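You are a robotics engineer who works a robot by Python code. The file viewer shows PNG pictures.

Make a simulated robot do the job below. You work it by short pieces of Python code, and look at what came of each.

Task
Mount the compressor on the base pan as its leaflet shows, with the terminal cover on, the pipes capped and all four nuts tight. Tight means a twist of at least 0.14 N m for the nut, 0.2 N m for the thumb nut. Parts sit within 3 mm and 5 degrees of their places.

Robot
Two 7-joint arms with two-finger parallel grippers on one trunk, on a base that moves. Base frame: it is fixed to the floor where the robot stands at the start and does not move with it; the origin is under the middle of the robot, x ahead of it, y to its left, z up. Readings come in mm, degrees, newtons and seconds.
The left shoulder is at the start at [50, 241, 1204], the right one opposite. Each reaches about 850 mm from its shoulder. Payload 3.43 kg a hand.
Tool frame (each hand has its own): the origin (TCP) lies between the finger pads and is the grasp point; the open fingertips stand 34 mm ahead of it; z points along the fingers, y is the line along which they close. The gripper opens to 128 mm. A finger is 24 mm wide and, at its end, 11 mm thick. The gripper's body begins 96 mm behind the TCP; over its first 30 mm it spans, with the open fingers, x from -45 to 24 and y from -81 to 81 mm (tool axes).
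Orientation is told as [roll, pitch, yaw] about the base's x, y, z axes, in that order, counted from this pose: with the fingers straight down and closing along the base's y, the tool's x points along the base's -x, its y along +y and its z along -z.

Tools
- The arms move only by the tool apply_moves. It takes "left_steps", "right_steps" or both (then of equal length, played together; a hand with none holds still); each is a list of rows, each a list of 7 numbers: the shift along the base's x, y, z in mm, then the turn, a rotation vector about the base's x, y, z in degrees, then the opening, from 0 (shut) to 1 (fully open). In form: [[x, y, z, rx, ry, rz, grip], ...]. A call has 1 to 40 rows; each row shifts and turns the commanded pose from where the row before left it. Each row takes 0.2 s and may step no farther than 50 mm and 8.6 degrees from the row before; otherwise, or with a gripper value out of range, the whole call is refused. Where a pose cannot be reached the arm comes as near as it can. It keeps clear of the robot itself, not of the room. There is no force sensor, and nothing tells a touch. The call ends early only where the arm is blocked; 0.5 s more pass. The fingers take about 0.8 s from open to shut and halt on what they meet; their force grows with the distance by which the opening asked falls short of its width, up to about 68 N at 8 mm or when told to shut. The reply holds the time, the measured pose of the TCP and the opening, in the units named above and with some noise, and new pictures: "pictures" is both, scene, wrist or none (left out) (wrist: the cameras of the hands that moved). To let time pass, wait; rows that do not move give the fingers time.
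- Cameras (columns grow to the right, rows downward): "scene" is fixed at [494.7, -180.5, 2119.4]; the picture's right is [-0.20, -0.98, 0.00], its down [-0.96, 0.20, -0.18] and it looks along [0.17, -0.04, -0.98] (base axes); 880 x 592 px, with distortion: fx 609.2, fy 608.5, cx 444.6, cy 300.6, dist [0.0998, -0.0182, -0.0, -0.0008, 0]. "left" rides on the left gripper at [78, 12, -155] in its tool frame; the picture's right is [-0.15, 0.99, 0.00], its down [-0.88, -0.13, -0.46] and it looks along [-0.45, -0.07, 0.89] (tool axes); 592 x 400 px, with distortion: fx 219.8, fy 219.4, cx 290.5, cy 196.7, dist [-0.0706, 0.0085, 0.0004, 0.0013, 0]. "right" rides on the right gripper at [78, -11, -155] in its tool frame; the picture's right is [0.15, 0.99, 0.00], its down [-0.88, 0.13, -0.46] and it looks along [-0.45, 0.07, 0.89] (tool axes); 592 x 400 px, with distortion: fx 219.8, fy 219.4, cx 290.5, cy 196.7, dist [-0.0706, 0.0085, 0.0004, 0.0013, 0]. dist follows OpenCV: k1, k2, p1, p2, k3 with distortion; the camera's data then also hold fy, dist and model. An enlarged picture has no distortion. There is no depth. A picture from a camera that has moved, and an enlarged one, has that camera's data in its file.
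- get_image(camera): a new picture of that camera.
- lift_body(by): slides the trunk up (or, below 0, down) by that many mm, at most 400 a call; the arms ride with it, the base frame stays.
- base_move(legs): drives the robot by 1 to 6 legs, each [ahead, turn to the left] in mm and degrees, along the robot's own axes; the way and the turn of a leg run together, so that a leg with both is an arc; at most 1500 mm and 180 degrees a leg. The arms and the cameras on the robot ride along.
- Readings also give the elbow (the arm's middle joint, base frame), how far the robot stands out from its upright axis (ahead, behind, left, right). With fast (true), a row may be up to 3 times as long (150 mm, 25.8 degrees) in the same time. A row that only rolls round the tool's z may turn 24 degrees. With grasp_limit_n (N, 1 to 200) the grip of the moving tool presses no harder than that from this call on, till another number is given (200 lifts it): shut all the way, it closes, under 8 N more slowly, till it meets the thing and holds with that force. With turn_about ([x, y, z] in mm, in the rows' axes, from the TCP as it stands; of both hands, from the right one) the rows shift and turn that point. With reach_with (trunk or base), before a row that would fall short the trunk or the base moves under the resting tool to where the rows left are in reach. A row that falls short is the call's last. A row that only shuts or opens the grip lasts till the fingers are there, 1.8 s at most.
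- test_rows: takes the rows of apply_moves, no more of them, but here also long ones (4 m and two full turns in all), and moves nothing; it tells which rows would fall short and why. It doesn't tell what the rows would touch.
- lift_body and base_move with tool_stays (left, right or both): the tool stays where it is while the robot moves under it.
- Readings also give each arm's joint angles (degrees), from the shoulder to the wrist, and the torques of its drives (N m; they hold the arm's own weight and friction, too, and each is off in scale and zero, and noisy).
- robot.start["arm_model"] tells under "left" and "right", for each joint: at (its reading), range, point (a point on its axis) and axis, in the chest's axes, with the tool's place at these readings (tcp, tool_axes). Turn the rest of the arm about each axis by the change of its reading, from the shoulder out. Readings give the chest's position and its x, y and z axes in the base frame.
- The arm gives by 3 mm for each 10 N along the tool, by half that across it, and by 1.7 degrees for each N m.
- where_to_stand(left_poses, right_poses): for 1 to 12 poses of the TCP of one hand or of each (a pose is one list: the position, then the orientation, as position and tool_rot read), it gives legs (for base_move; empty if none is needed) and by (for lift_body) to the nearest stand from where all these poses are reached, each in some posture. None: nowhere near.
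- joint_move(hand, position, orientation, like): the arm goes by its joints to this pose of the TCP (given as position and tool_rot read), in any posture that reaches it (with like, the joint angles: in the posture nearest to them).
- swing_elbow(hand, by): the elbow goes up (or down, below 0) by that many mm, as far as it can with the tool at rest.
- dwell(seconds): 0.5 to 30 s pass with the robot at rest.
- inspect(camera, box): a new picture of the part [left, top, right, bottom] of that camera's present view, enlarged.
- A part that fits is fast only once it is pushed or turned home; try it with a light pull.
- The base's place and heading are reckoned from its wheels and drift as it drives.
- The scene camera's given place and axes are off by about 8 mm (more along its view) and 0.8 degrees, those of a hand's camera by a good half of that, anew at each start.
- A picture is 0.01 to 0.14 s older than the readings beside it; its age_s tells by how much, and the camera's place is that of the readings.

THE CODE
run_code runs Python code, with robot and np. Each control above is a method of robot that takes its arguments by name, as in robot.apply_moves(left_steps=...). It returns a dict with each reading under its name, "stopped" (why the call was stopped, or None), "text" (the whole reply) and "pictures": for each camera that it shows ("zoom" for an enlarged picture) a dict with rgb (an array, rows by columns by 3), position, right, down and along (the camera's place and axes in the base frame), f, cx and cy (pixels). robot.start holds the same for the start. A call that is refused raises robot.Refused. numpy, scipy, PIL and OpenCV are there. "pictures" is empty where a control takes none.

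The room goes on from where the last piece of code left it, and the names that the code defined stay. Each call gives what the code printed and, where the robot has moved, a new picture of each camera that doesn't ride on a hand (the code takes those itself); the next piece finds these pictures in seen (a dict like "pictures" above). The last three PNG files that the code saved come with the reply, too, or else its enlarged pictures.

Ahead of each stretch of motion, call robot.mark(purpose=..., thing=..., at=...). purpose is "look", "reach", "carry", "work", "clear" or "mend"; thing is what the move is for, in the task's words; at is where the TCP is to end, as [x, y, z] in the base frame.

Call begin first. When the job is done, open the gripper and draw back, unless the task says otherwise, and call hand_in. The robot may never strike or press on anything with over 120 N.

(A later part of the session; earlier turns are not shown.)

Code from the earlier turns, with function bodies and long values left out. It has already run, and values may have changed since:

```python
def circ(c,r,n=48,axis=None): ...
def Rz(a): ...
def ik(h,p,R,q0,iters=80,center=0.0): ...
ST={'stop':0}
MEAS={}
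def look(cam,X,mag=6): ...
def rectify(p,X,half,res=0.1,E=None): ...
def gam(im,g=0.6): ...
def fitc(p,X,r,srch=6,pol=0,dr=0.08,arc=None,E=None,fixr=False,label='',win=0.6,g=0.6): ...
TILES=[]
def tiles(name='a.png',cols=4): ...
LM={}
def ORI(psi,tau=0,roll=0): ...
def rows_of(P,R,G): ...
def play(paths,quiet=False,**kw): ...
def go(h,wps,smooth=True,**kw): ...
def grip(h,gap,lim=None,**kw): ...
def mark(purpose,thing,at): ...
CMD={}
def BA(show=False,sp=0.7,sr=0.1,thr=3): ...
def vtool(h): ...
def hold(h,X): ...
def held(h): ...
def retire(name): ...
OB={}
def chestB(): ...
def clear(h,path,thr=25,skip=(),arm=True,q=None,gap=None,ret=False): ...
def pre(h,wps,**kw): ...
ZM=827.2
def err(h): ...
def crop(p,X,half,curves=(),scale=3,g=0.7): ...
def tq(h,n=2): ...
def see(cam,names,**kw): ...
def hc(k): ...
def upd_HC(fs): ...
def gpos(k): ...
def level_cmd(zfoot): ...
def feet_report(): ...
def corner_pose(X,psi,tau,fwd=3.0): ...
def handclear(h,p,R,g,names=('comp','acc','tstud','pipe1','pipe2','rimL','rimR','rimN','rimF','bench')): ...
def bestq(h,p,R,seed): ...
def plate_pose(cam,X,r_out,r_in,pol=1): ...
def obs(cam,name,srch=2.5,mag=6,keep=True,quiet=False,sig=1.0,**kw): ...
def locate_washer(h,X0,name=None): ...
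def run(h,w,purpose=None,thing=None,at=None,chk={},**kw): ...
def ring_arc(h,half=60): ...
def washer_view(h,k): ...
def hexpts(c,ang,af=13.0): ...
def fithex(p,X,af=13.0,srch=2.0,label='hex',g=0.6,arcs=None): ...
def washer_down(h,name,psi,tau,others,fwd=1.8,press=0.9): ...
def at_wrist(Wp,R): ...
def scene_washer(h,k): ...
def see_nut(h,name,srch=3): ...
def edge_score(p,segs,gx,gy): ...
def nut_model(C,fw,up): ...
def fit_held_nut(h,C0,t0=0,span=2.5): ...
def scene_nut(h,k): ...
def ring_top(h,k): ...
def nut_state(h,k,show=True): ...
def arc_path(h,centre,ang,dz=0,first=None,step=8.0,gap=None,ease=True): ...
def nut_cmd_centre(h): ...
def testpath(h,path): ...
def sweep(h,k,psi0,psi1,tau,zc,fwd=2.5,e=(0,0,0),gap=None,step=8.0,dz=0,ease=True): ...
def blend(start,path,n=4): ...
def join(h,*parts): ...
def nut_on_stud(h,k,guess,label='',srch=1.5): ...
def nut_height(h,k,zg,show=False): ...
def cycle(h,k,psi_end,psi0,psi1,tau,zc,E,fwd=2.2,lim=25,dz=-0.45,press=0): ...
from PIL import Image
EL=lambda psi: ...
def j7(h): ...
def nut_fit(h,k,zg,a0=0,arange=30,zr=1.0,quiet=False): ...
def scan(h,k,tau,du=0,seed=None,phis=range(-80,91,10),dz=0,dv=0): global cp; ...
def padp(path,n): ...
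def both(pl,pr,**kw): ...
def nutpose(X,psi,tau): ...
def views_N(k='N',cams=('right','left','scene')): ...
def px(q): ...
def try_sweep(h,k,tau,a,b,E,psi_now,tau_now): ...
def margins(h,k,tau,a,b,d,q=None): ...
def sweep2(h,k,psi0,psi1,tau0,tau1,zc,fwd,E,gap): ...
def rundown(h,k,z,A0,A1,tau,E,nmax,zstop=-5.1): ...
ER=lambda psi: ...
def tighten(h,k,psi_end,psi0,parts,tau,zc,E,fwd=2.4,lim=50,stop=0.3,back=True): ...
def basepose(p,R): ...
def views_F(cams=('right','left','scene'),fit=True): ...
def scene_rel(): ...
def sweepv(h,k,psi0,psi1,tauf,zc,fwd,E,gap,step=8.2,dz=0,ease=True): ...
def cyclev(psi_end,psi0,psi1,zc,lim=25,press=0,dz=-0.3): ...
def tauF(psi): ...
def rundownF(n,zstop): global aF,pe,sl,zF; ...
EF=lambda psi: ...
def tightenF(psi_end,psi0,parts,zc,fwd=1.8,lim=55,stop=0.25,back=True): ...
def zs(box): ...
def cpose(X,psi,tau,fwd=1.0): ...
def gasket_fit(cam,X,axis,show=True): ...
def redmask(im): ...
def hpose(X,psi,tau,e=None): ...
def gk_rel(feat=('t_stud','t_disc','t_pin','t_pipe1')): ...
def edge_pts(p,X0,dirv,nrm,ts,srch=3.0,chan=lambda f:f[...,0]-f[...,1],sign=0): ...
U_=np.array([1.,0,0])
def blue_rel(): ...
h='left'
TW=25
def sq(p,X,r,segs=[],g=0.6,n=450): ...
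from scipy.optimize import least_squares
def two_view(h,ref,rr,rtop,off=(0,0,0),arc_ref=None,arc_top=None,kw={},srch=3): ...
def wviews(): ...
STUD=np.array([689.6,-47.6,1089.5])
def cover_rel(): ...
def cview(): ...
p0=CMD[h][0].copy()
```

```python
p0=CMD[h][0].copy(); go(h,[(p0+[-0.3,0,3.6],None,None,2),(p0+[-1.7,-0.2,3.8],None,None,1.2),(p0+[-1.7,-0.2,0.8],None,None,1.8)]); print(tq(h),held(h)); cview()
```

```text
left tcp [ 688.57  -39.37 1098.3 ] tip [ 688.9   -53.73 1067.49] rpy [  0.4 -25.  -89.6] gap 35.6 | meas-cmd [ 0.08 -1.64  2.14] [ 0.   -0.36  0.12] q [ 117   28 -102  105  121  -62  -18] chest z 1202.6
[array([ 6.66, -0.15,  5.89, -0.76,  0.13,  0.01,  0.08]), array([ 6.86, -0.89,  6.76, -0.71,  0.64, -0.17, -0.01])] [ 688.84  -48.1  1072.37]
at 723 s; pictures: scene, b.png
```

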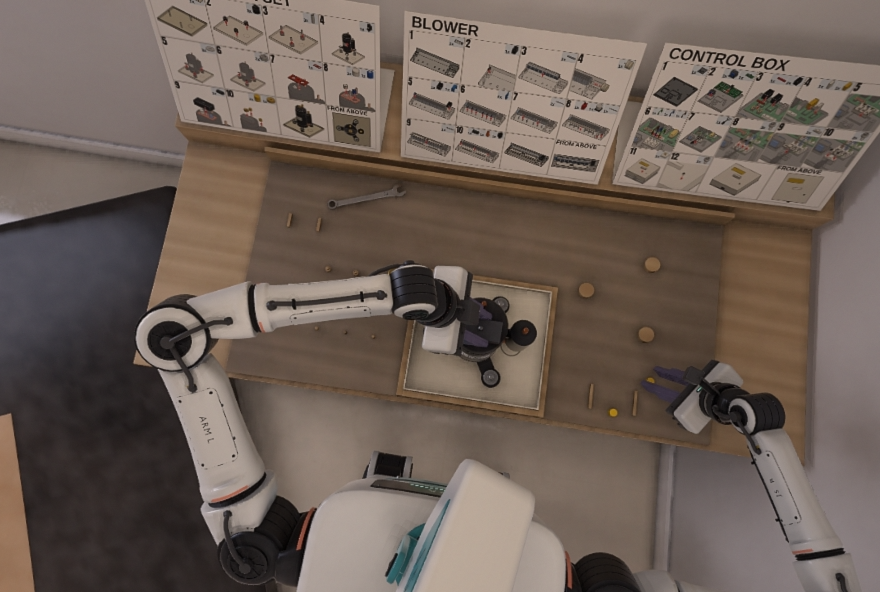

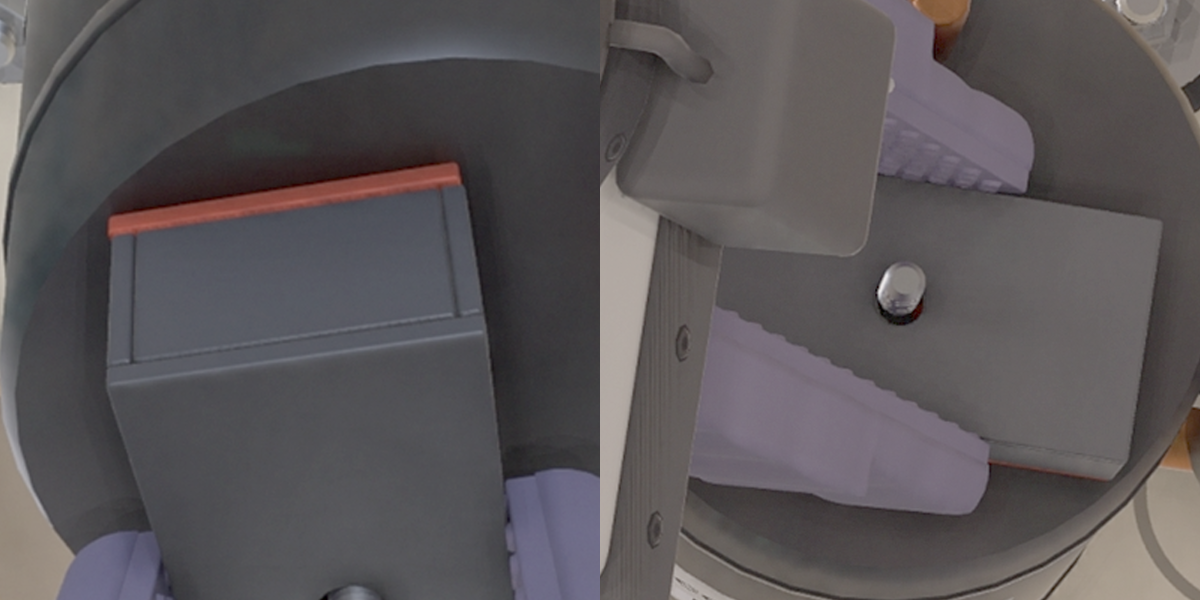

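```python
TH=LM['thumb']; ps=look('scene',TH,8); im,e1,e2,n=rectify(ps,TH,40,0.12); Image.fromarray(gam(im,0.6)).save('a.png'); print(TH,n)
p=look(h,TH,6); Image.fromarray(crop(p,TH,90,[],4,0.6)).save('b.png'); print(p['position'])
```

```text
[813.03 142.27 844.34] 333
[ 702.62  105.47 1208.25]
at 723 s; pictures: a.png, b.png
```

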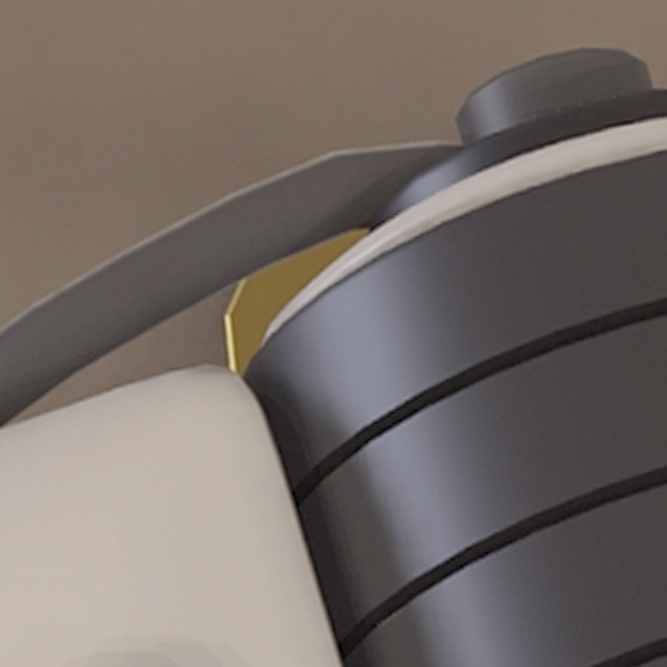

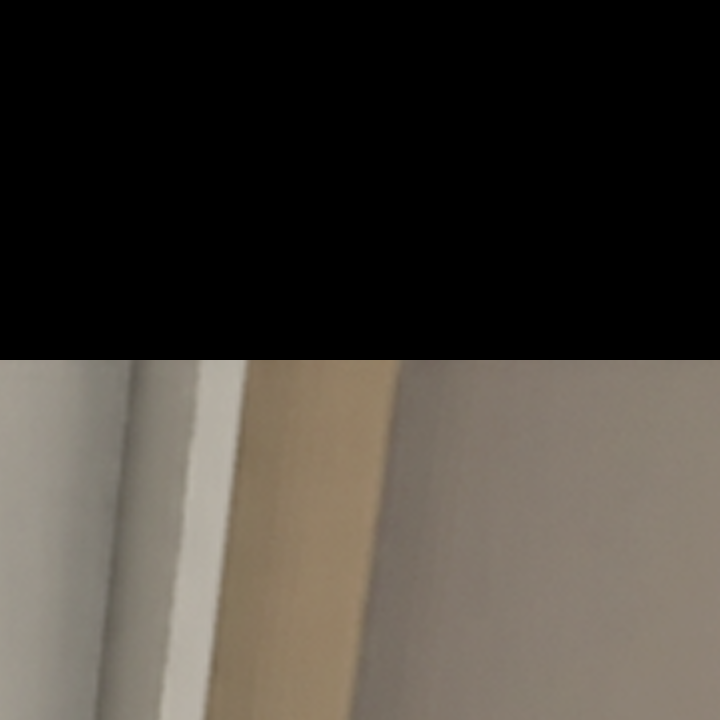

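```python
OB['cover']=('box',(670.6,-84,1050),(706.8,-12,1072.5)); OB['pegs']=('box',(660,150,ZM),(770,292,ZM+21)); OB['peg9']=('cyl',np.array([802,164.]),5,ZM,ZM+21); PT=-78
pL,RL,_=CMD[h]; ph,Rh=cpose([TH[0],TH[1],TH[2]+16],PT,TW,3)
w=[(pL-RL[:,2]*20+[0,0,14],RL,43,12),([735,75,1120],ORI(-86,TW),43),([808,148,970],Rh,40),(ph,Rh,40,18)]
t=pre(h,w); assert 'every row' in t['text']
mark('clear','terminal cover',w[0][0]); grip(h,42,lim=200)
run(h,w,'reach','thumb nut',cpose([TH[0],TH[1],TH[2]-8],PT,TW,3)[0])
TILES.clear(); see(h,['thumb']); obs('scene','thumb'); BA(); TH=LM['thumb']; e=err(h); tp,tR=vtool(h); print(TH,e,'corner',Rz(-PT)@(tp+tR@[11.5,0,34]-TH))
ps=look('scene',[688,-47,1072],8); Image.fromarray(gam(rectify(ps,np.array([688.5,-47.5,1072.5]),55,0.18)[0],0.5)).save('b.png'); Image.fromarray(np.hstack([sq(look(h,TH,6),TH-[0,0,4],190,[circ(TH,13),circ(np.r_[TH[:2],ZM],13)],n=600),sq(look('scene',TH,8),TH,130,n=600)])).save('a.png')
```

```text
near: fing-cover 3.2@0, fing-pipe1 5.2@0, fing-comp 12.5@0, fing-white 15.3@0, fing-blue 15.8@0, fing-tstud 16.4@4, fing-pegs 18.4@16, fing-peg9 21.3@16 of 16
  ik err 0.0 margin 35 end q [  93   44 -112   86  112  -52  -46]
16 rows: every row is in reach
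left tcp [ 687.44  -38.61 1096.8 ] tip [ 687.44  -52.98 1065.99] rpy [ -0.2 -25.  -89.5] gap 41.5 | meas-cmd [-1.05 -0.89  0.64] [-0.    0.18 -0.03] q [ 117   28 -102  105  121  -62  -18] chest z 1202.5
near: fing-cover 3.2@0, fing-pipe1 5.2@0, fing-comp 12.5@0, fing-white 15.3@0, fing-blue 15.8@0, fing-tstud 16.4@4, fing-pegs 18.4@16, fing-peg9 21.3@16 of 16
  ik err 0.0 margin 35 end q [  93   44 -112   86  112  -52  -46]
16 rows: every row is in reach
left tcp [809.24 149.4  896.8 ] tip [812.24 135.3  866.01] rpy [  0.  -25.1 -78. ] gap 39.9 | meas-cmd [-2.34  0.34  0.78] [-0.1  -0.02  0.  ] q [  92   44 -111   87  112  -52  -46] chest z 1203.3
391 scene thumb d [ 0.04 -0.2 ] r 3.38 sd 0.04 n 83 w 49 
BA rms 0.24 n 378 
[813.05 142.25 844.36] [-0.1   0.34 -0.39] corner [-3.33  0.01 15.6 ]
at 727 s; pictures: scene, b.png, a.png
```

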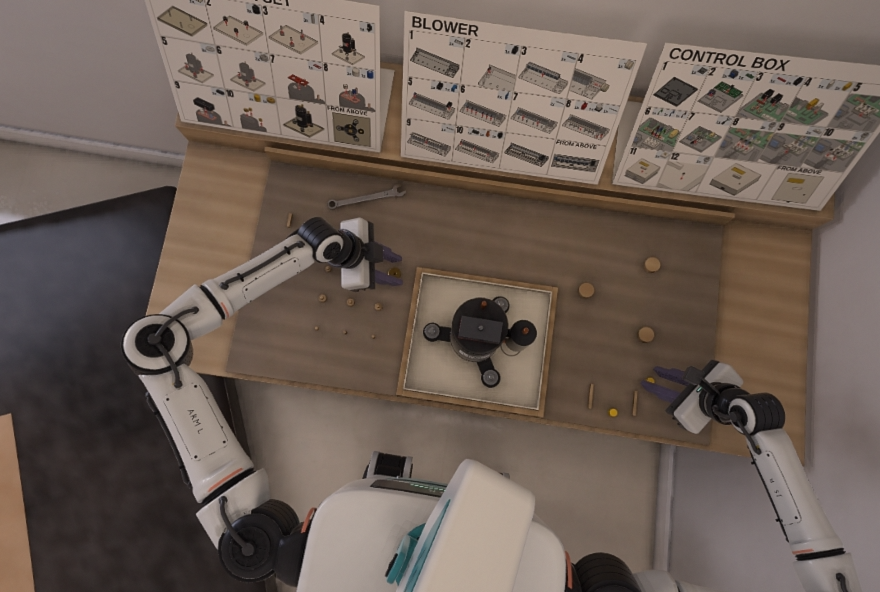

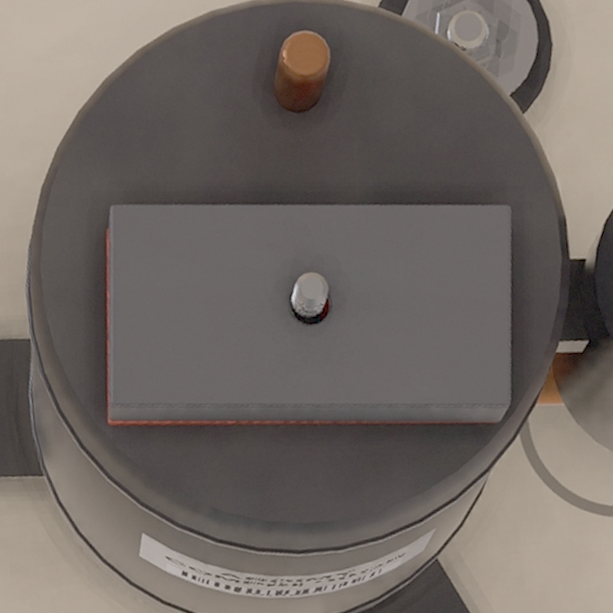

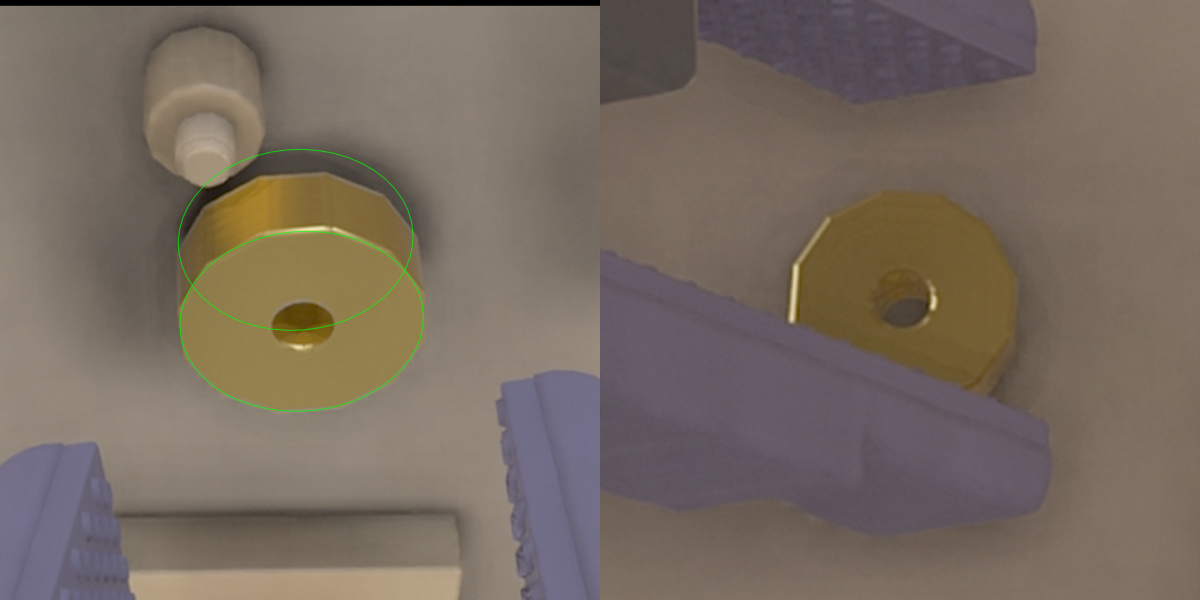

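```python
pw,Rw=cpose([TH[0],TH[1],TH[2]-8.3],PT,TW,2.8)
run(h,[(pw-e+[0,0,9],Rw,34,9),(pw-e,None,None,6)],'reach','thumb nut',pw); TILES.clear(); see(h,['thumb']); BA(); T0=LM['thumb'].copy(); retire('thumb')
grip(h,0,lim=22); TILES.clear()
p=look(h,T0,6); f=fitc(p,T0,3.3,srch=2,dr=0.05,label='hand'); ps=look('scene',T0,8); fs=fitc(ps,T0,3.35,srch=2,dr=0.05,label='scene'); print(f['C']-T0,f['r'],fs['C']-T0,fs['r'])
hold(h,f['C']); tp,tR=vtool(h); print('in tool',(held(h)-tp)@tR); tiles('a.png')
ps=look('scene',STUD,8); f=fitc(ps,STUD,2.0,srch=1.5,dr=0.08,flat=1.5,win=0.2,g=1.0,label='stud'); print('stud',f['C'],f['r']); tiles('c.png')
PT2=-90; e0=[0,0,0.5]
w=[(CMD[h][0]+[0,0,30],None,None,16),(*hpose([780,110,1050],-82,TW,e0),None),(*hpose([702,10,1128],PT2,TW,e0),None,30),(*hpose(STUD+[0,6,13+16],PT2,TW,e0),None,14),(*hpose(STUD+[0,0,13+6],PT2,TW,e0),None,7)]
run(h,w,'carry','thumb nut onto the terminal stud',hpose([STUD[0],STUD[1],1090],PT2,TW,[0,0,0])[0])
C=held(h); Image.fromarray(np.hstack([sq(look(h,C-[0,0,10],6),C-[0,0,12],170,[circ(C,13),circ(STUD,2.15)],n=600),sq(look('scene',C,8),C,130,[circ(STUD,2.15)],n=600)])).save('b.png')
```

```text
near: fing-bench 5.1@6, fing-pegs 6.0@6, fing-peg9 10.5@6 of 6
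  ik err 0.0 margin 36 end q [  90   43 -111   85  111  -50  -47]
6 rows: every row is in reach
left tcp [810.61 147.13 872.7 ] tip [813.61 133.03 841.91] rpy [  0.  -25.1 -78. ] gap 33.5 | meas-cmd [-1.13 -1.38  0.58] [-0.1  -0.02  0.  ] q [  90   43 -112   85  112  -49  -47] chest z 1203.2
BA rms 0.24 n 379 
left tcp [810.79 147.2  872.5 ] tip [813.85 133.11 841.71] rpy [  0.1 -25.1 -78. ] gap 25.7 | meas-cmd [-0.94 -1.31  0.38] [-0.08 -0.11  0.04] q [  90   43 -112   85  112  -49  -47] chest z 1203.2
[ 0.43 -0.74  0.  ] 3.3188464787104626 [-0.53 -0.11  0.  ] 3.590482157010495
in tool [ 5.72 -0.92 29.03]
stud [ 689.74  -47.49 1089.5 ] 2.1769156876929037
near: fing-bench 5.1@0, fing-peg9 8.1@0, fing-pegs 9.1@0, fing-tstud 14.3@19 of 19
  ik err 0.0 margin 35 end q [120  27 -99 101 125 -66 -20]
19 rows: every row is in reach
left tcp [ 690.2   -41.22 1136.3 ] tip [ 690.04  -55.59 1105.49] rpy [ -0.4 -25.  -89.7] gap 25.7 | meas-cmd [-0.31 -0.7  -0.43] [-0.    0.36  0.13] q [119  27 -99 100 125 -66 -20] chest z 1203.3
at 734 s; pictures: scene, a.png, c.png, b.png
```

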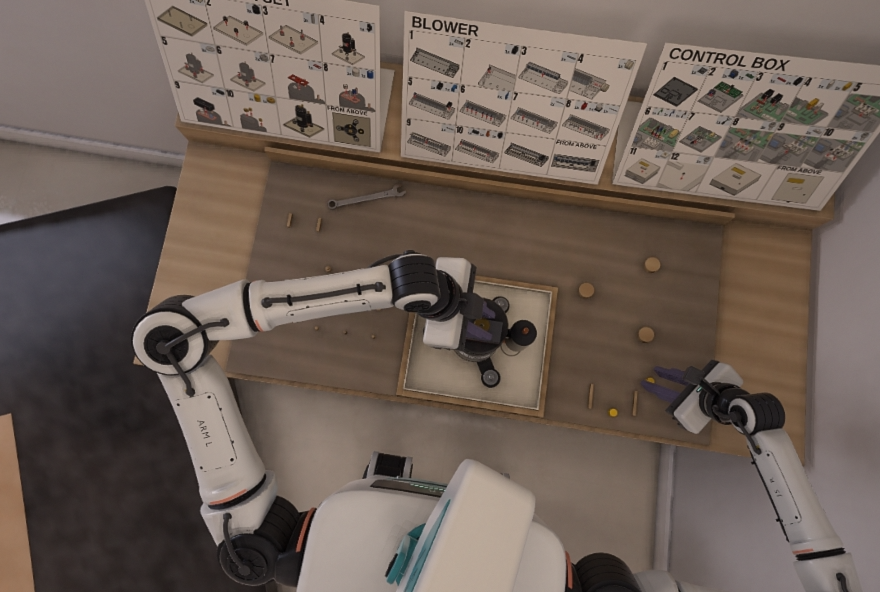

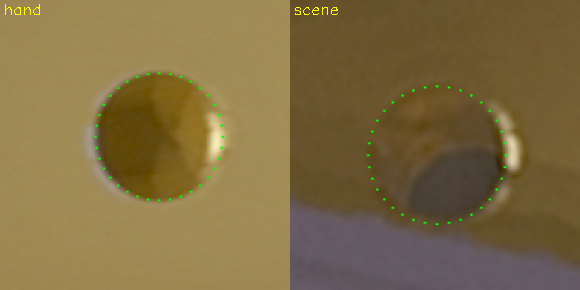

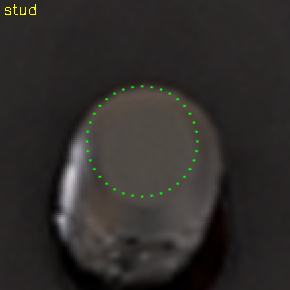

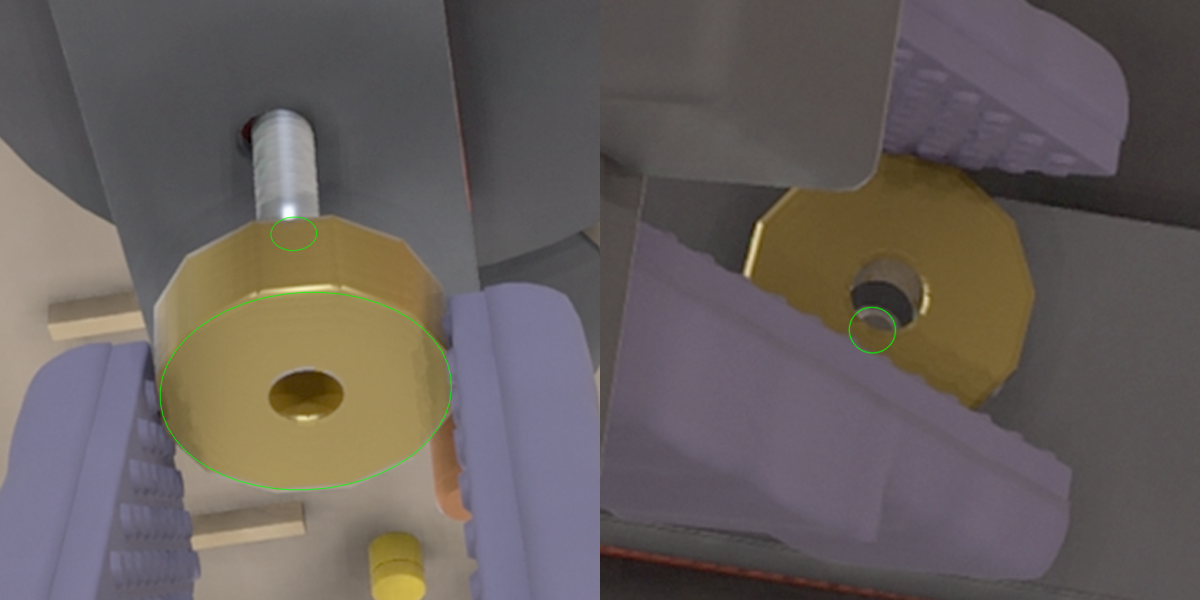

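```python
def thumb_rel(show=True):
    TILES.clear(); C=held(h); p=look(h,C-[0,0,10],6); ps=look('scene',C,8)
    t=fitc(p,C,3.3,srch=1.2,dr=0.05,label='hand bore'); s=fitc(ps,C,3.35,srch=2.5,dr=0.03,win=0.3,label='scene bore'); C=t['C']
    zs_=np.arange(1075,1080.1,1.0); Z=np.array([0,0,1.]); X0=np.r_[STUD[:2],0]; lum=lambda f:f.mean(-1)
    a=np.median(edge_pts(p,X0-3*U_,Z,U_,zs_,srch=2.2,chan=lum,sign=1)); b=np.median(edge_pts(p,X0+3*U_,Z,U_,zs_,srch=2.2,chan=lum,sign=-1))
    print('scene bore-stud',s['C']-STUD,'r %.2f sd %.2f'%(s['r'],s['sd']),'| hand: bore u - shank u %.2f'%(C[0]-STUD[0]-(a+b)/2),'edges',a,b,'C-stud',C-STUD,tq(h,1))
    if show: Image.fromarray(np.hstack([sq(p,C-[0,0,10],170,[],n=500),sq(ps,C,110,[circ(STUD,2.15),circ(s['C'],3.35)],n=500)])).save('b.png')
    return s['C']-STUD
d_=thumb_rel()
```

```text
scene bore-stud [ 0.38  0.02 19.54] r 3.34 sd 0.04 | hand: bore u - shank u 0.60 edges -0.4750000000000063 -0.550000000000006 C-stud [ 0.08 -1.27 19.54] [array([ 8.73,  0.05,  8.56, -2.32,  0.07,  0.5 ,  0.11])]
at 734 s; pictures: b.png
```

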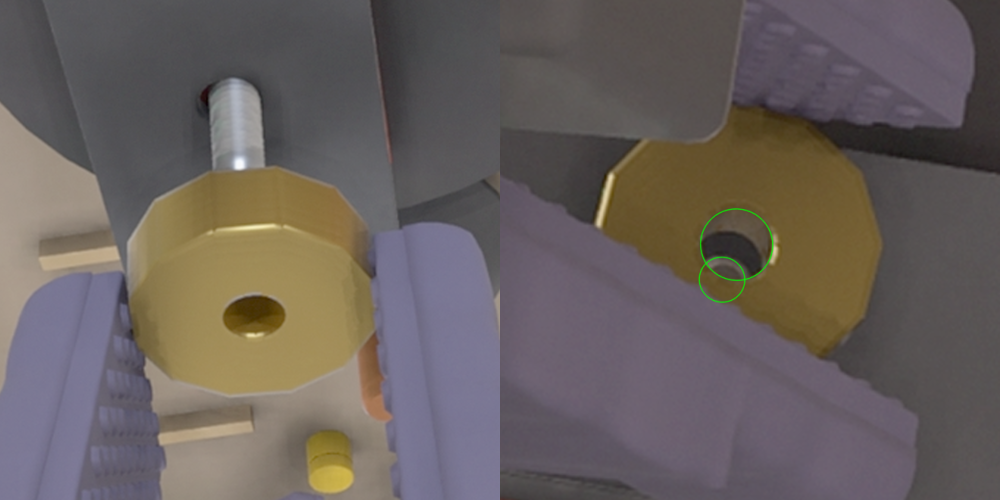

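```python
go(h,[(CMD[h][0]+[-0.4,0,-5.3],None,None,2.5)]); d_=thumb_rel()
```

```text
left tcp [ 690.65  -41.27 1132.7 ] tip [ 690.48  -55.74 1101.94] rpy [ -0.4 -25.2 -89.7] gap 25.7 | meas-cmd [ 0.53 -0.75  1.27] [-0.2   0.36  0.13] q [119  27 -99 101 125 -66 -20] chest z 1203.3
scene bore-stud [-0.06 -0.31 13.62] r 3.35 sd 0.04 | hand: bore u - shank u -0.10 edges -1.100000000000004 -1.0500000000000043 C-stud [-1.17 -0.86 13.62] [array([ 9.13,  0.51,  8.02, -2.01,  0.11,  0.45,  0.12])]
at 735 s; pictures: scene, b.png
```

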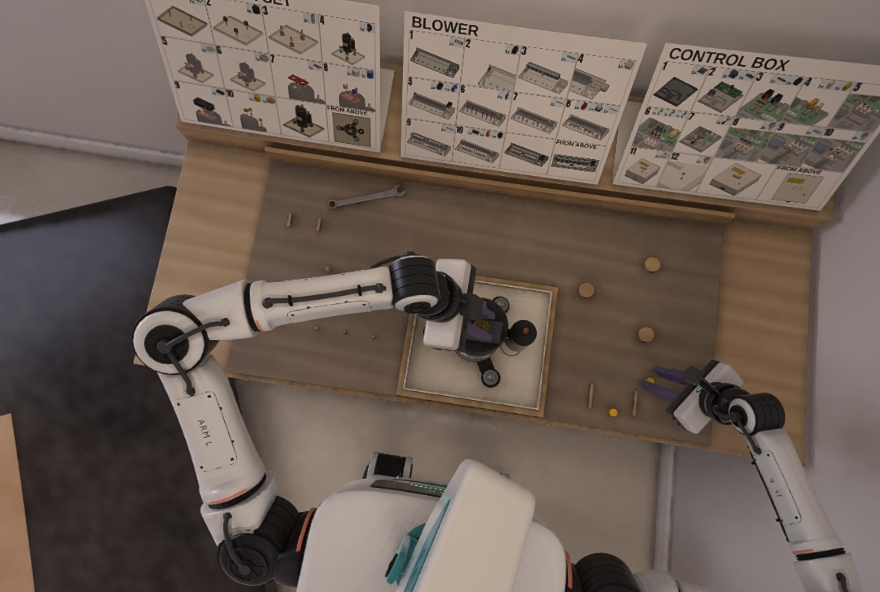

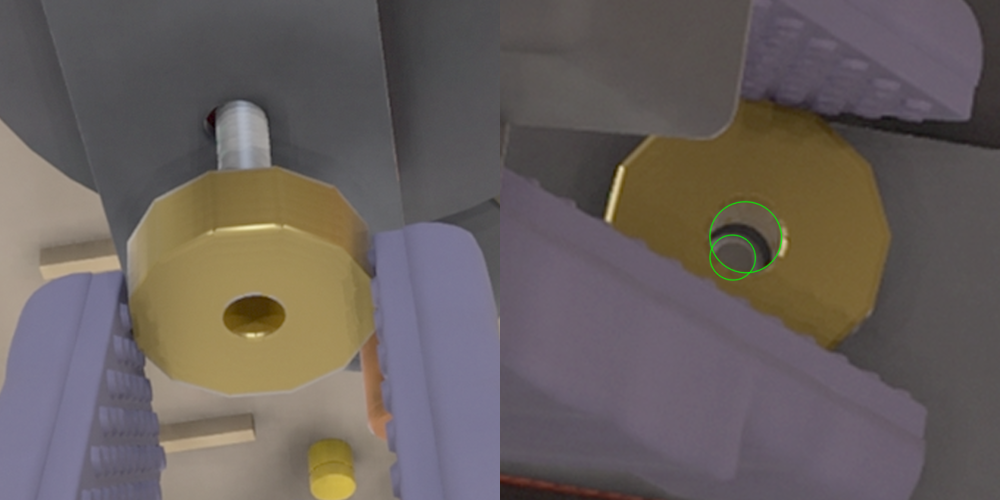

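```python
p0=CMD[h][0].copy(); go(h,[(p0+[0,0.2,-8.5],None,None,2.2)]); d_=thumb_rel(False)
if ST['r']['left_joint torques'][2]>7.4:
    go(h,[(p0+[0,0.2,-13.5],None,None,2.2)])
d_=thumb_rel()
```

```text
left tcp [ 689.33  -40.58 1123.2 ] tip [ 689.17  -55.05 1092.44] rpy [ -0.4 -25.2 -89.7] gap 25.7 | meas-cmd [-0.79 -0.26  0.27] [-0.2   0.36  0.13] q [ 118   27 -100  102  124  -65  -20] chest z 1203.3
scene bore-stud [-0.41 -0.18  6.31] r 3.35 sd 0.03 | hand: bore u - shank u -0.11 edges -1.6000000000000023 -0.4000000000000066 C-stud [-1.11  0.14  6.31] [array([ 8.84,  0.56,  8.15, -2.28,  0.14,  0.51,  0.11])]
left tcp [ 687.68  -40.43 1119.5 ] tip [ 687.58  -54.86 1088.71] rpy [ -0.3 -25.1 -89.7] gap 25.7 | meas-cmd [-2.44 -0.12  1.57] [-0.1   0.27  0.17] q [ 118   27 -100  102  123  -64  -19] chest z 1203.3
scene bore-stud [ 0.07 -0.24 -0.34] r 3.35 sd 0.04 | hand: bore u - shank u -0.23 edges -0.9750000000000045 0.3999999999999906 C-stud [-0.52  0.54 -0.34] [array([ 8.11, -0.04,  8.16, -1.96,  0.03,  0.41,  0.13])]
at 738 s; pictures: scene, b.png
```

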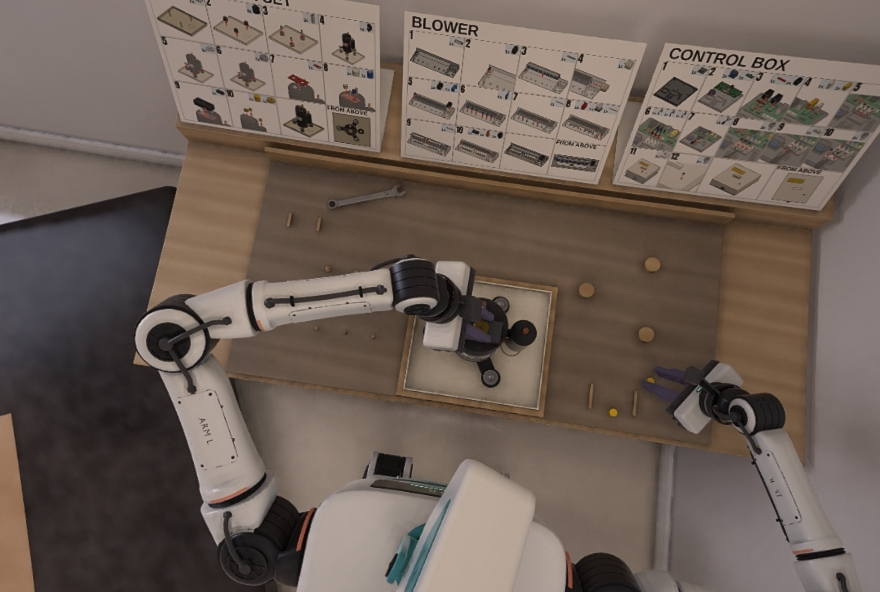

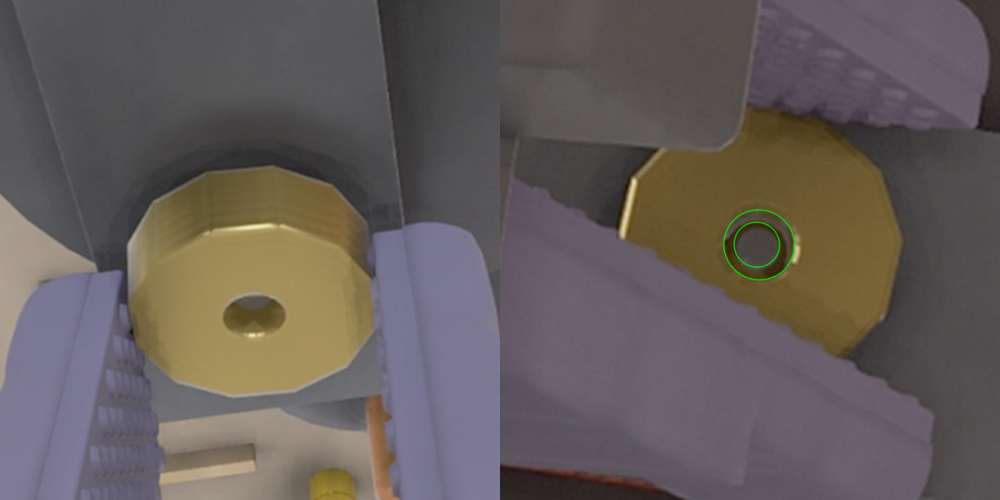

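```python
go(h,[(CMD[h][0]+[0,0,-3.5],None,None,2)]); d_=thumb_rel()
```

```text
left tcp [ 687.65  -40.34 1119.4 ] tip [ 687.6   -54.93 1088.69] rpy [ -0.2 -25.4 -89.7] gap 25.6 | meas-cmd [-2.47 -0.03  4.97] [-0.4   0.18  0.21] q [ 118   27 -100  102  123  -64  -19] chest z 1203.4
scene bore-stud [ 0.01 -0.27 -0.05] r 3.34 sd 0.03 | hand: bore u - shank u -0.30 edges -1.3250000000000033 0.7999999999999892 C-stud [-0.56  0.65 -0.05] [array([ 6.25, -0.29,  4.43, -0.85, -0.32, -0.08,  0.  ])]
at 738 s; pictures: scene, b.png
```

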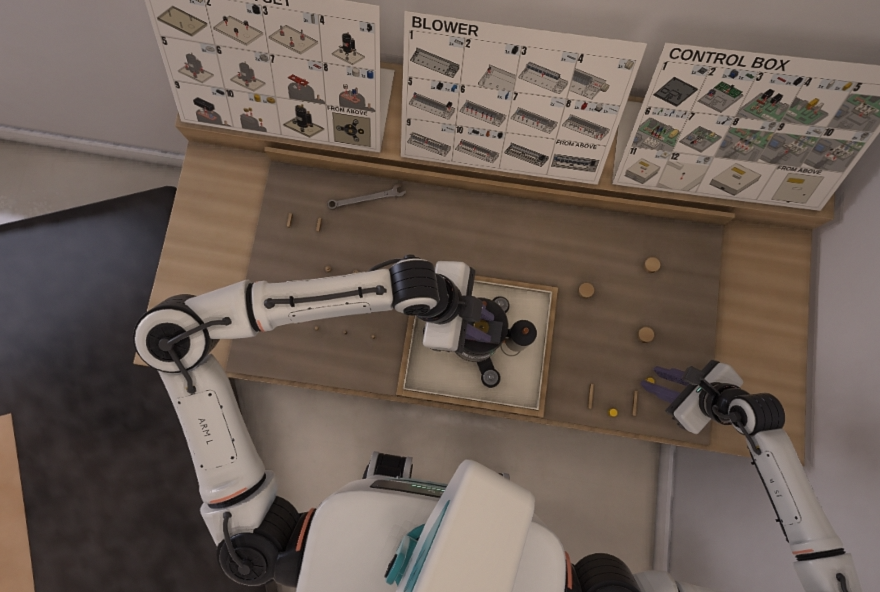

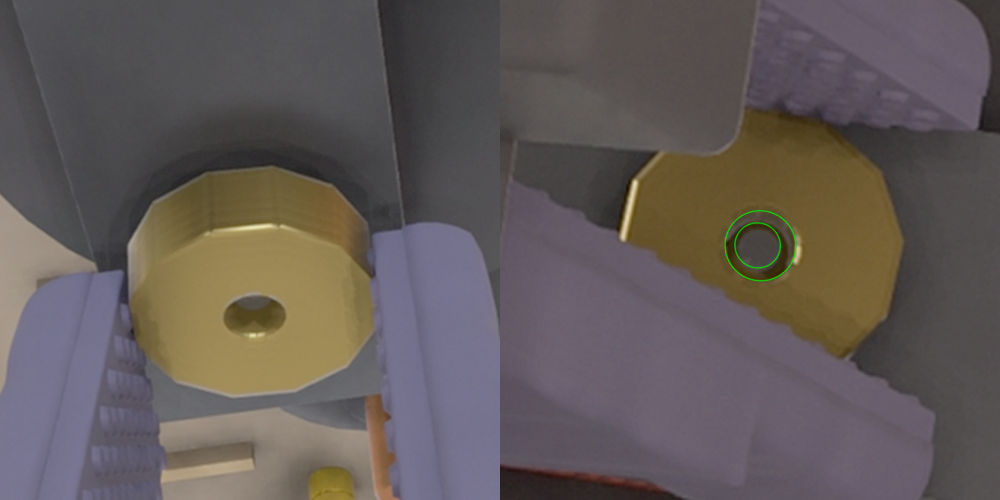

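```python
tp,tR=vtool(h); loc=np.array([5.72,0,29.03]); NC=CMD[h][0]+CMD[h][1]@loc+[0,0,3.6]; print('nut top in command frame',NC,held(h))
def roll_path(h,ang,gap,step=20.0,start=None):
    p,R=(CMD[h][0],CMD[h][1]) if start is None else start; n=int(np.ceil(abs(ang)/step)); s=np.linspace(0,1,n+1); s=np.r_[0,0,s,1,1]; s=.25*s[:-2]+.5*s[1:-1]+.25*s[2:]
    return np.array([p]*len(s)),np.array([Rz(ang*t)@R for t in s]),[gap]*(len(s)-1)
def cat(*paths):
    P=list(paths[0][0]);Rs=list(paths[0][1]);G=list(paths[0][2])
    for a,b,c in paths[1:]: P+=list(a[1:]);Rs+=list(b[1:]);G+=list(c)
    return np.array(P),np.array(Rs),G
def griprow(path,g): return (np.array([path[0][-1]]*2),np.array([path[1][-1]]*2),[g])
loc1=np.array([0,0,34-8.0]); P=[CMD[h][0],CMD[h][0]+[0,0,3.6]];Rs=[CMD[h][1]]*2
for t in np.linspace(0,1,7)[1:]:
    s=3*t*t-2*t**3; R=ORI(-90+20*t*t,25*(1-s)); P.append(NC-R@(loc+(loc1-loc)*s)); Rs.append(R)
up_=(np.array(P),np.array(Rs),[33]*7)
cp,cR=chestB(); q=np.array(ST['r']['left_joint angles'])
for p_,R_ in zip(P,Rs): q,e_,mg,pts=ik(h,(p_-cp)@cR,cR.T@R_,q)
print('j7 at psi -70:',q.round())
rp=roll_path(h,160,33,start=(P[-1],Rs[-1])); path=cat(up_,rp); clear(h,path,skip=('tstud',)); print(robot.test_rows(left_steps=rows_of(*path))['text'])
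path2=cat(up_,roll_path(h,160,33,start=(P[-1],Rs[-1]))); path2=cat(path2,roll_path(h,-330,33,start=(path2[0][-1],path2[1][-1]))); print(len(path2[2]),robot.test_rows(left_steps=rows_of(*path2)[:40])['text']); tiles('a.png')
```

```text
nut top in command frame [ 690.12  -47.4  1089.3 ] [ 688.99  -46.9  1089.45]
j7 at psi -70: [ 126.    6. -107.   87.  127.  -82.    2.]
near: fing-cover 6.3@0, fing-pipe1 7.4@8, fing-white 15.7@9, fing-blue 18.3@9 of 17
  ik err 0.0 margin 3 end q [ 148   -7 -136   87  161  -66  140]
every row is in reach
36 every row is in reach
at 738 s; pictures: scene, a.png
```

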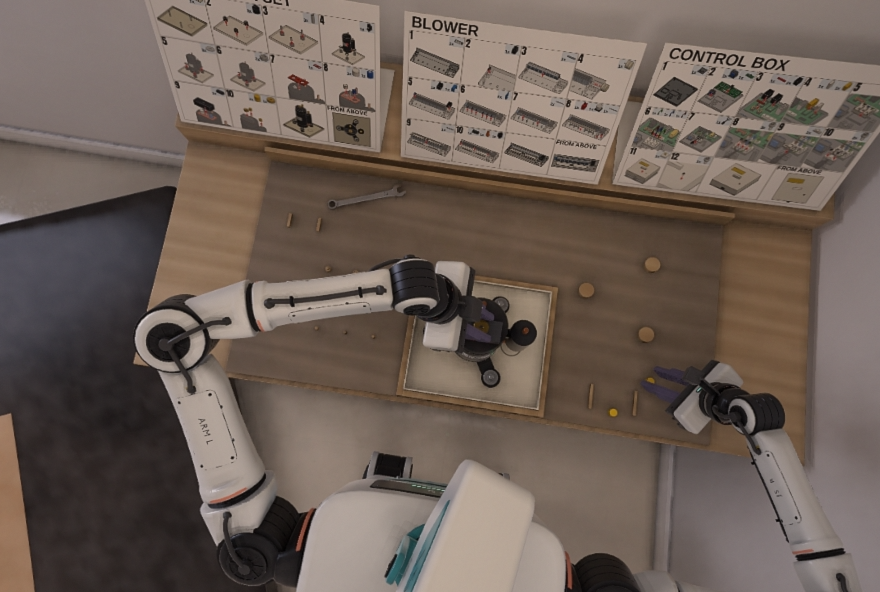

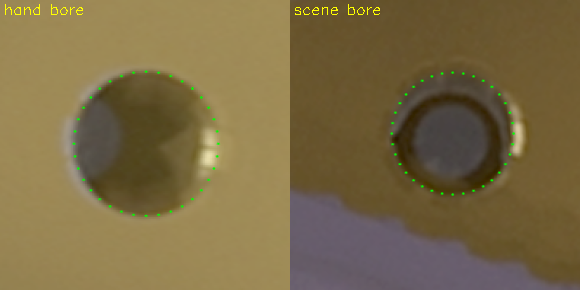

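```python
def thumb_in_tool(zt):
    tp,tR=vtool(h); X=tp+tR@[0,-0.8,zt]; p=look(h,X,6); f=fitc(p,X,3.3,srch=3,dr=0.04,win=0.3,label='bore'); l=(f['C']-tp)@tR
    psi=np.degrees(np.arctan2(tR[1,1],tR[0,1]))-90
    print('psi %.0f bore in tool'%psi,l,'r %.2f sd %.2f'%(f['r'],f['sd']),'world',f['C'],'gap',MEAS[h][2],tq(h,1),'j7 angle',ST['r']['left_joint angles'][6]); return l,tR,p,f
mark('work','thumb nut',up_[0][-1]); first=cat((up_[0][:2],up_[1][:2],[0]),griprow((up_[0][:2],up_[1][:2],[0]),33),(up_[0][1:],up_[1][1:],up_[2][1:]))
play({h:first},quiet=True,grasp_limit_n=200); TILES.clear(); l1,R1,p1,f1=thumb_in_tool(26)
play({h:roll_path(h,145,33)},quiet=True); l2,R2,p2,f2=thumb_in_tool(26)
A=np.vstack([np.c_[R.T[:2],] for R in (R1,R2)])
# unknown: offset of the nut from the roll axis (2) and its depth; the pads' middle is at y=-0.87
def rs(x):
    out=[]
    for l,R in ((l1,R1),(l2,R2)):
        m=R.T@np.r_[x[:2],0]; out+= [m[0]+x[2]*78/181-l[0]+0*x[2], m[1]+x[2]*(12.9/181)-(l[1]+0.87)]
    return out
s_=least_squares(rs,np.zeros(3)); print('nut from roll axis (u,v), deeper by',s_.x,s_.fun); tiles('a.png')
Image.fromarray(gam(look(h,f2['C'],4)['rgb'],0.6)).save('b.png')
```

```text
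psi -70 bore in tool [ 0.12 -0.98 26.  ] r 3.31 sd 0.04 world [ 689.43  -46.34 1089.97] gap 32.6 [array([ 8.46,  2.18,  6.19, -2.78,  0.03, -0.13,  0.02])] j7 angle 1.6
psi 75 bore in tool [-1.13 -0.2  26.  ] r 3.34 sd 0.02 world [ 690.3   -47.65 1089.59] gap 32.6 [array([ 8.36,  2.46,  5.1 , -3.28,  0.08, -0.17,  0.05])] j7 angle 139.9
nut from roll axis (u,v), deeper by [-0.43  0.69 -1.38] [ 0.08 -0.16 -0.02 -0.18]
at 743 s; pictures: scene, a.png, b.png
```

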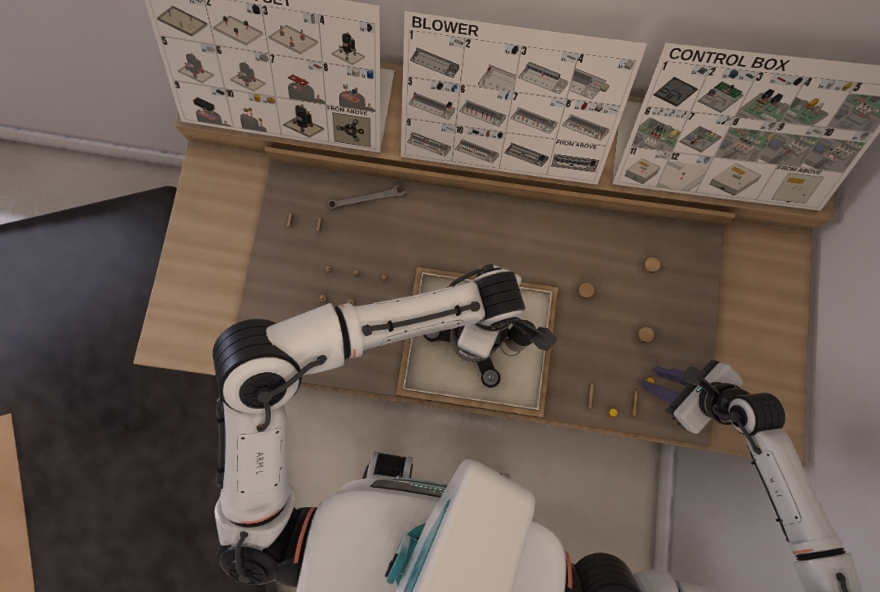

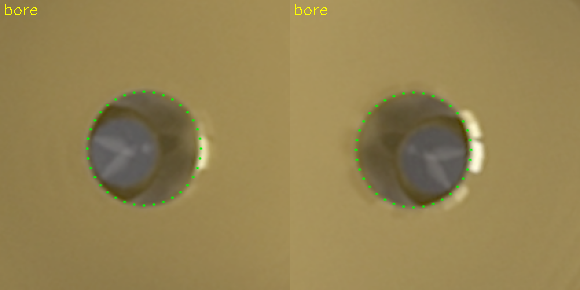

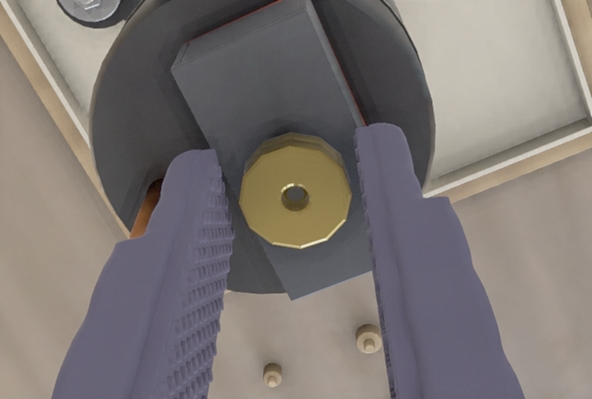

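```python
def shiftrow(start,d,g): return (np.array([start[0],start[0]+np.array(d,float)]),np.array([start[1]]*2),[g])
def endof(path): return path[0][-1],path[1][-1]
def tip_depth(zt):
    l,R,p,f=thumb_in_tool(zt); C=f['C']; v=C-p['position']; v/=np.linalg.norm(v); hz=np.hypot(v[0],v[1]); u=np.r_[v[:2]/hz,0]; k=hz/abs(v[2])
    g=fitc(p,C-u*DEP*k,2.0,srch=0.8,dr=0.06,flat=1.5,win=0.2,g=1.0,label='tip'); d=-(g['C']-C)@u/k; print('   tip below the top by %.2f (side %.2f, r %.2f)'%(d,np.cross(u,g['C']-C)[2],g['r'])); return d
DEP=3.2; TILES.clear(); DEP=tip_depth(26)
a=shiftrow(CMD[h][:2],[-0.4,0.7,0],33); b=griprow(a,0); c=shiftrow(endof(b),[0,0,-1.8],0); d=roll_path(h,-300,0,start=endof(c)); path=cat(a,b,c,d); assert testpath(h,path)
mark('work','thumb nut',path[0][-1]); play({h:path},quiet=True,grasp_limit_n=20)
DEP-=0.8; DEP=tip_depth(26); tiles('a.png')
Image.fromarray(gam(look(h,vtool(h)[0]-[0,0,30],4)['rgb'],0.6)).save('b.png')
```

```text
psi 75 bore in tool [-1.13 -0.2  26.  ] r 3.34 sd 0.02 world [ 690.3   -47.65 1089.59] gap 32.6 [array([ 8.36,  2.46,  5.1 , -3.28,  0.08, -0.17,  0.05])] j7 angle 139.9
   tip below the top by 0.02 (side -0.00, r 3.36)
psi -225 bore in tool [-0.46 -0.83 26.  ] r 3.34 sd 0.02 world [ 689.63  -47.7  1089.13] gap 25.9 [array([ 8.27,  0.36,  7.16, -0.8 , -0.07, -0.18,  0.01])] j7 angle -143.5
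   tip below the top by 2.01 (side -0.02, r 1.96)
at 748 s; pictures: scene, a.png, b.png
```

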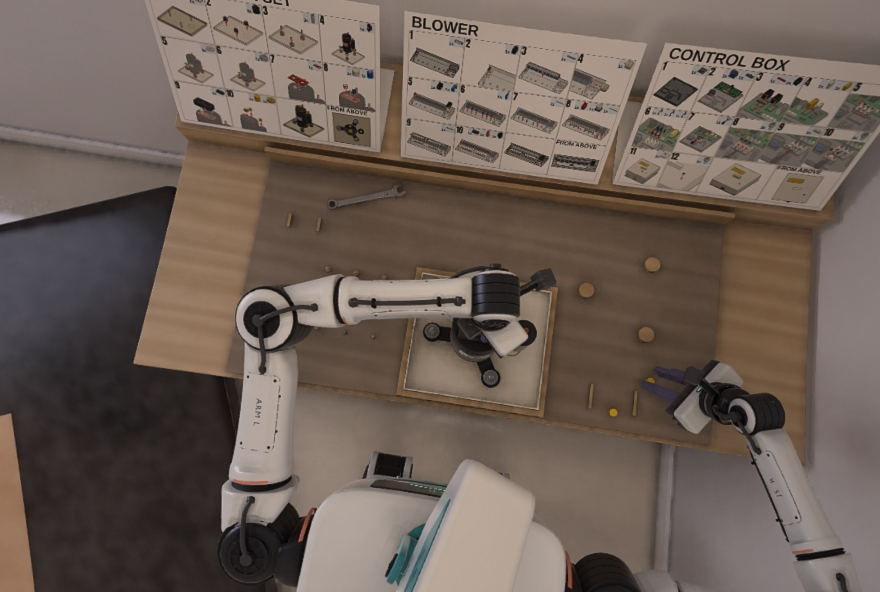

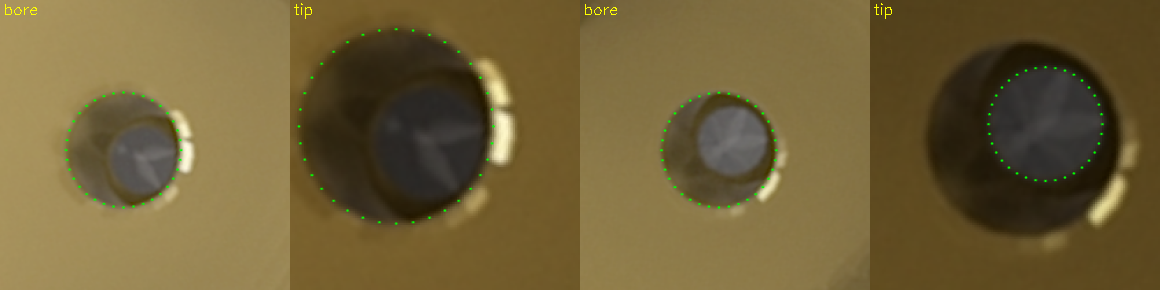

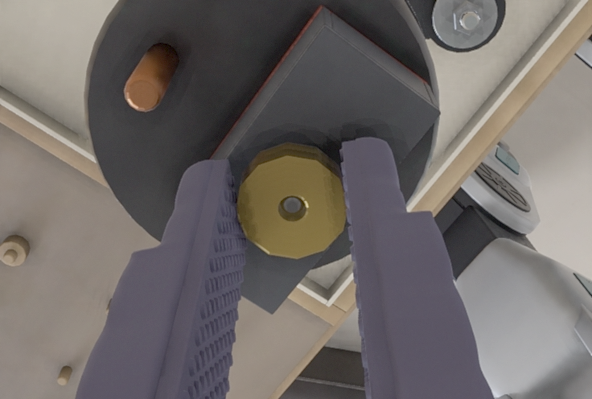

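```python
def thumb_cycle(back,ang,up=0.4,down=1.2,lim=20):
    a=shiftrow(CMD[h][:2],[0,0,up],33); r_=roll_path(h,back,33,start=endof(a),step=22); b=griprow(r_,0); c=shiftrow(endof(b),[0,0,-down],0); d=roll_path(h,-ang,0,start=endof(c),step=20)
    p1_=cat(a,r_); p2_=cat(b,c,d); path=cat(p1_,p2_); assert len(path[2])<=40 and testpath(h,path)
    mark('work','thumb nut',path[0][-1]); play({h:path},quiet=True,grasp_limit_n=lim)
TILES.clear()
for i in range(3):
    thumb_cycle(300,300); d0=DEP; DEP-=0.83; DEP=tip_depth(26)
    if abs(j7(h))>0.2 or d0-DEP<0.4: break
tiles('a.png',6); Image.fromarray(gam(look(h,vtool(h)[0]-[0,0,30],4)['rgb'],0.6)).save('b.png')
```

```text
psi -225 bore in tool [-1.09 -0.88 26.  ] r 3.34 sd 0.02 world [ 689.4   -47.26 1086.86] gap 25.9 [array([ 8.3 ,  0.76,  7.75, -0.99,  0.09, -0.02, -0.09])] j7 angle -143.3
   tip below the top by 1.22 (side 0.01, r 1.99)
psi -225 bore in tool [-0.49 -0.88 26.  ] r 3.34 sd 0.02 world [ 688.55  -47.04 1088.39] gap 25.9 [array([ 9.44,  1.09,  8.62, -1.48, -0.84, -0.02, -0.01])] j7 angle -143.3
   tip below the top by 0.44 (side -0.00, r 2.00)
psi -225 bore in tool [-0.46 -0.89 26.  ] r 3.36 sd 0.02 world [ 688.62  -47.21 1087.89] gap 25.9 [array([ 9.57, -0.08,  8.77, -1.49, -0.22,  0.45, -0.04])] j7 angle -143.2
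   tip below the top by -0.43 (side 0.02, r 2.00)
at 775 s; pictures: scene, a.png, b.png
```

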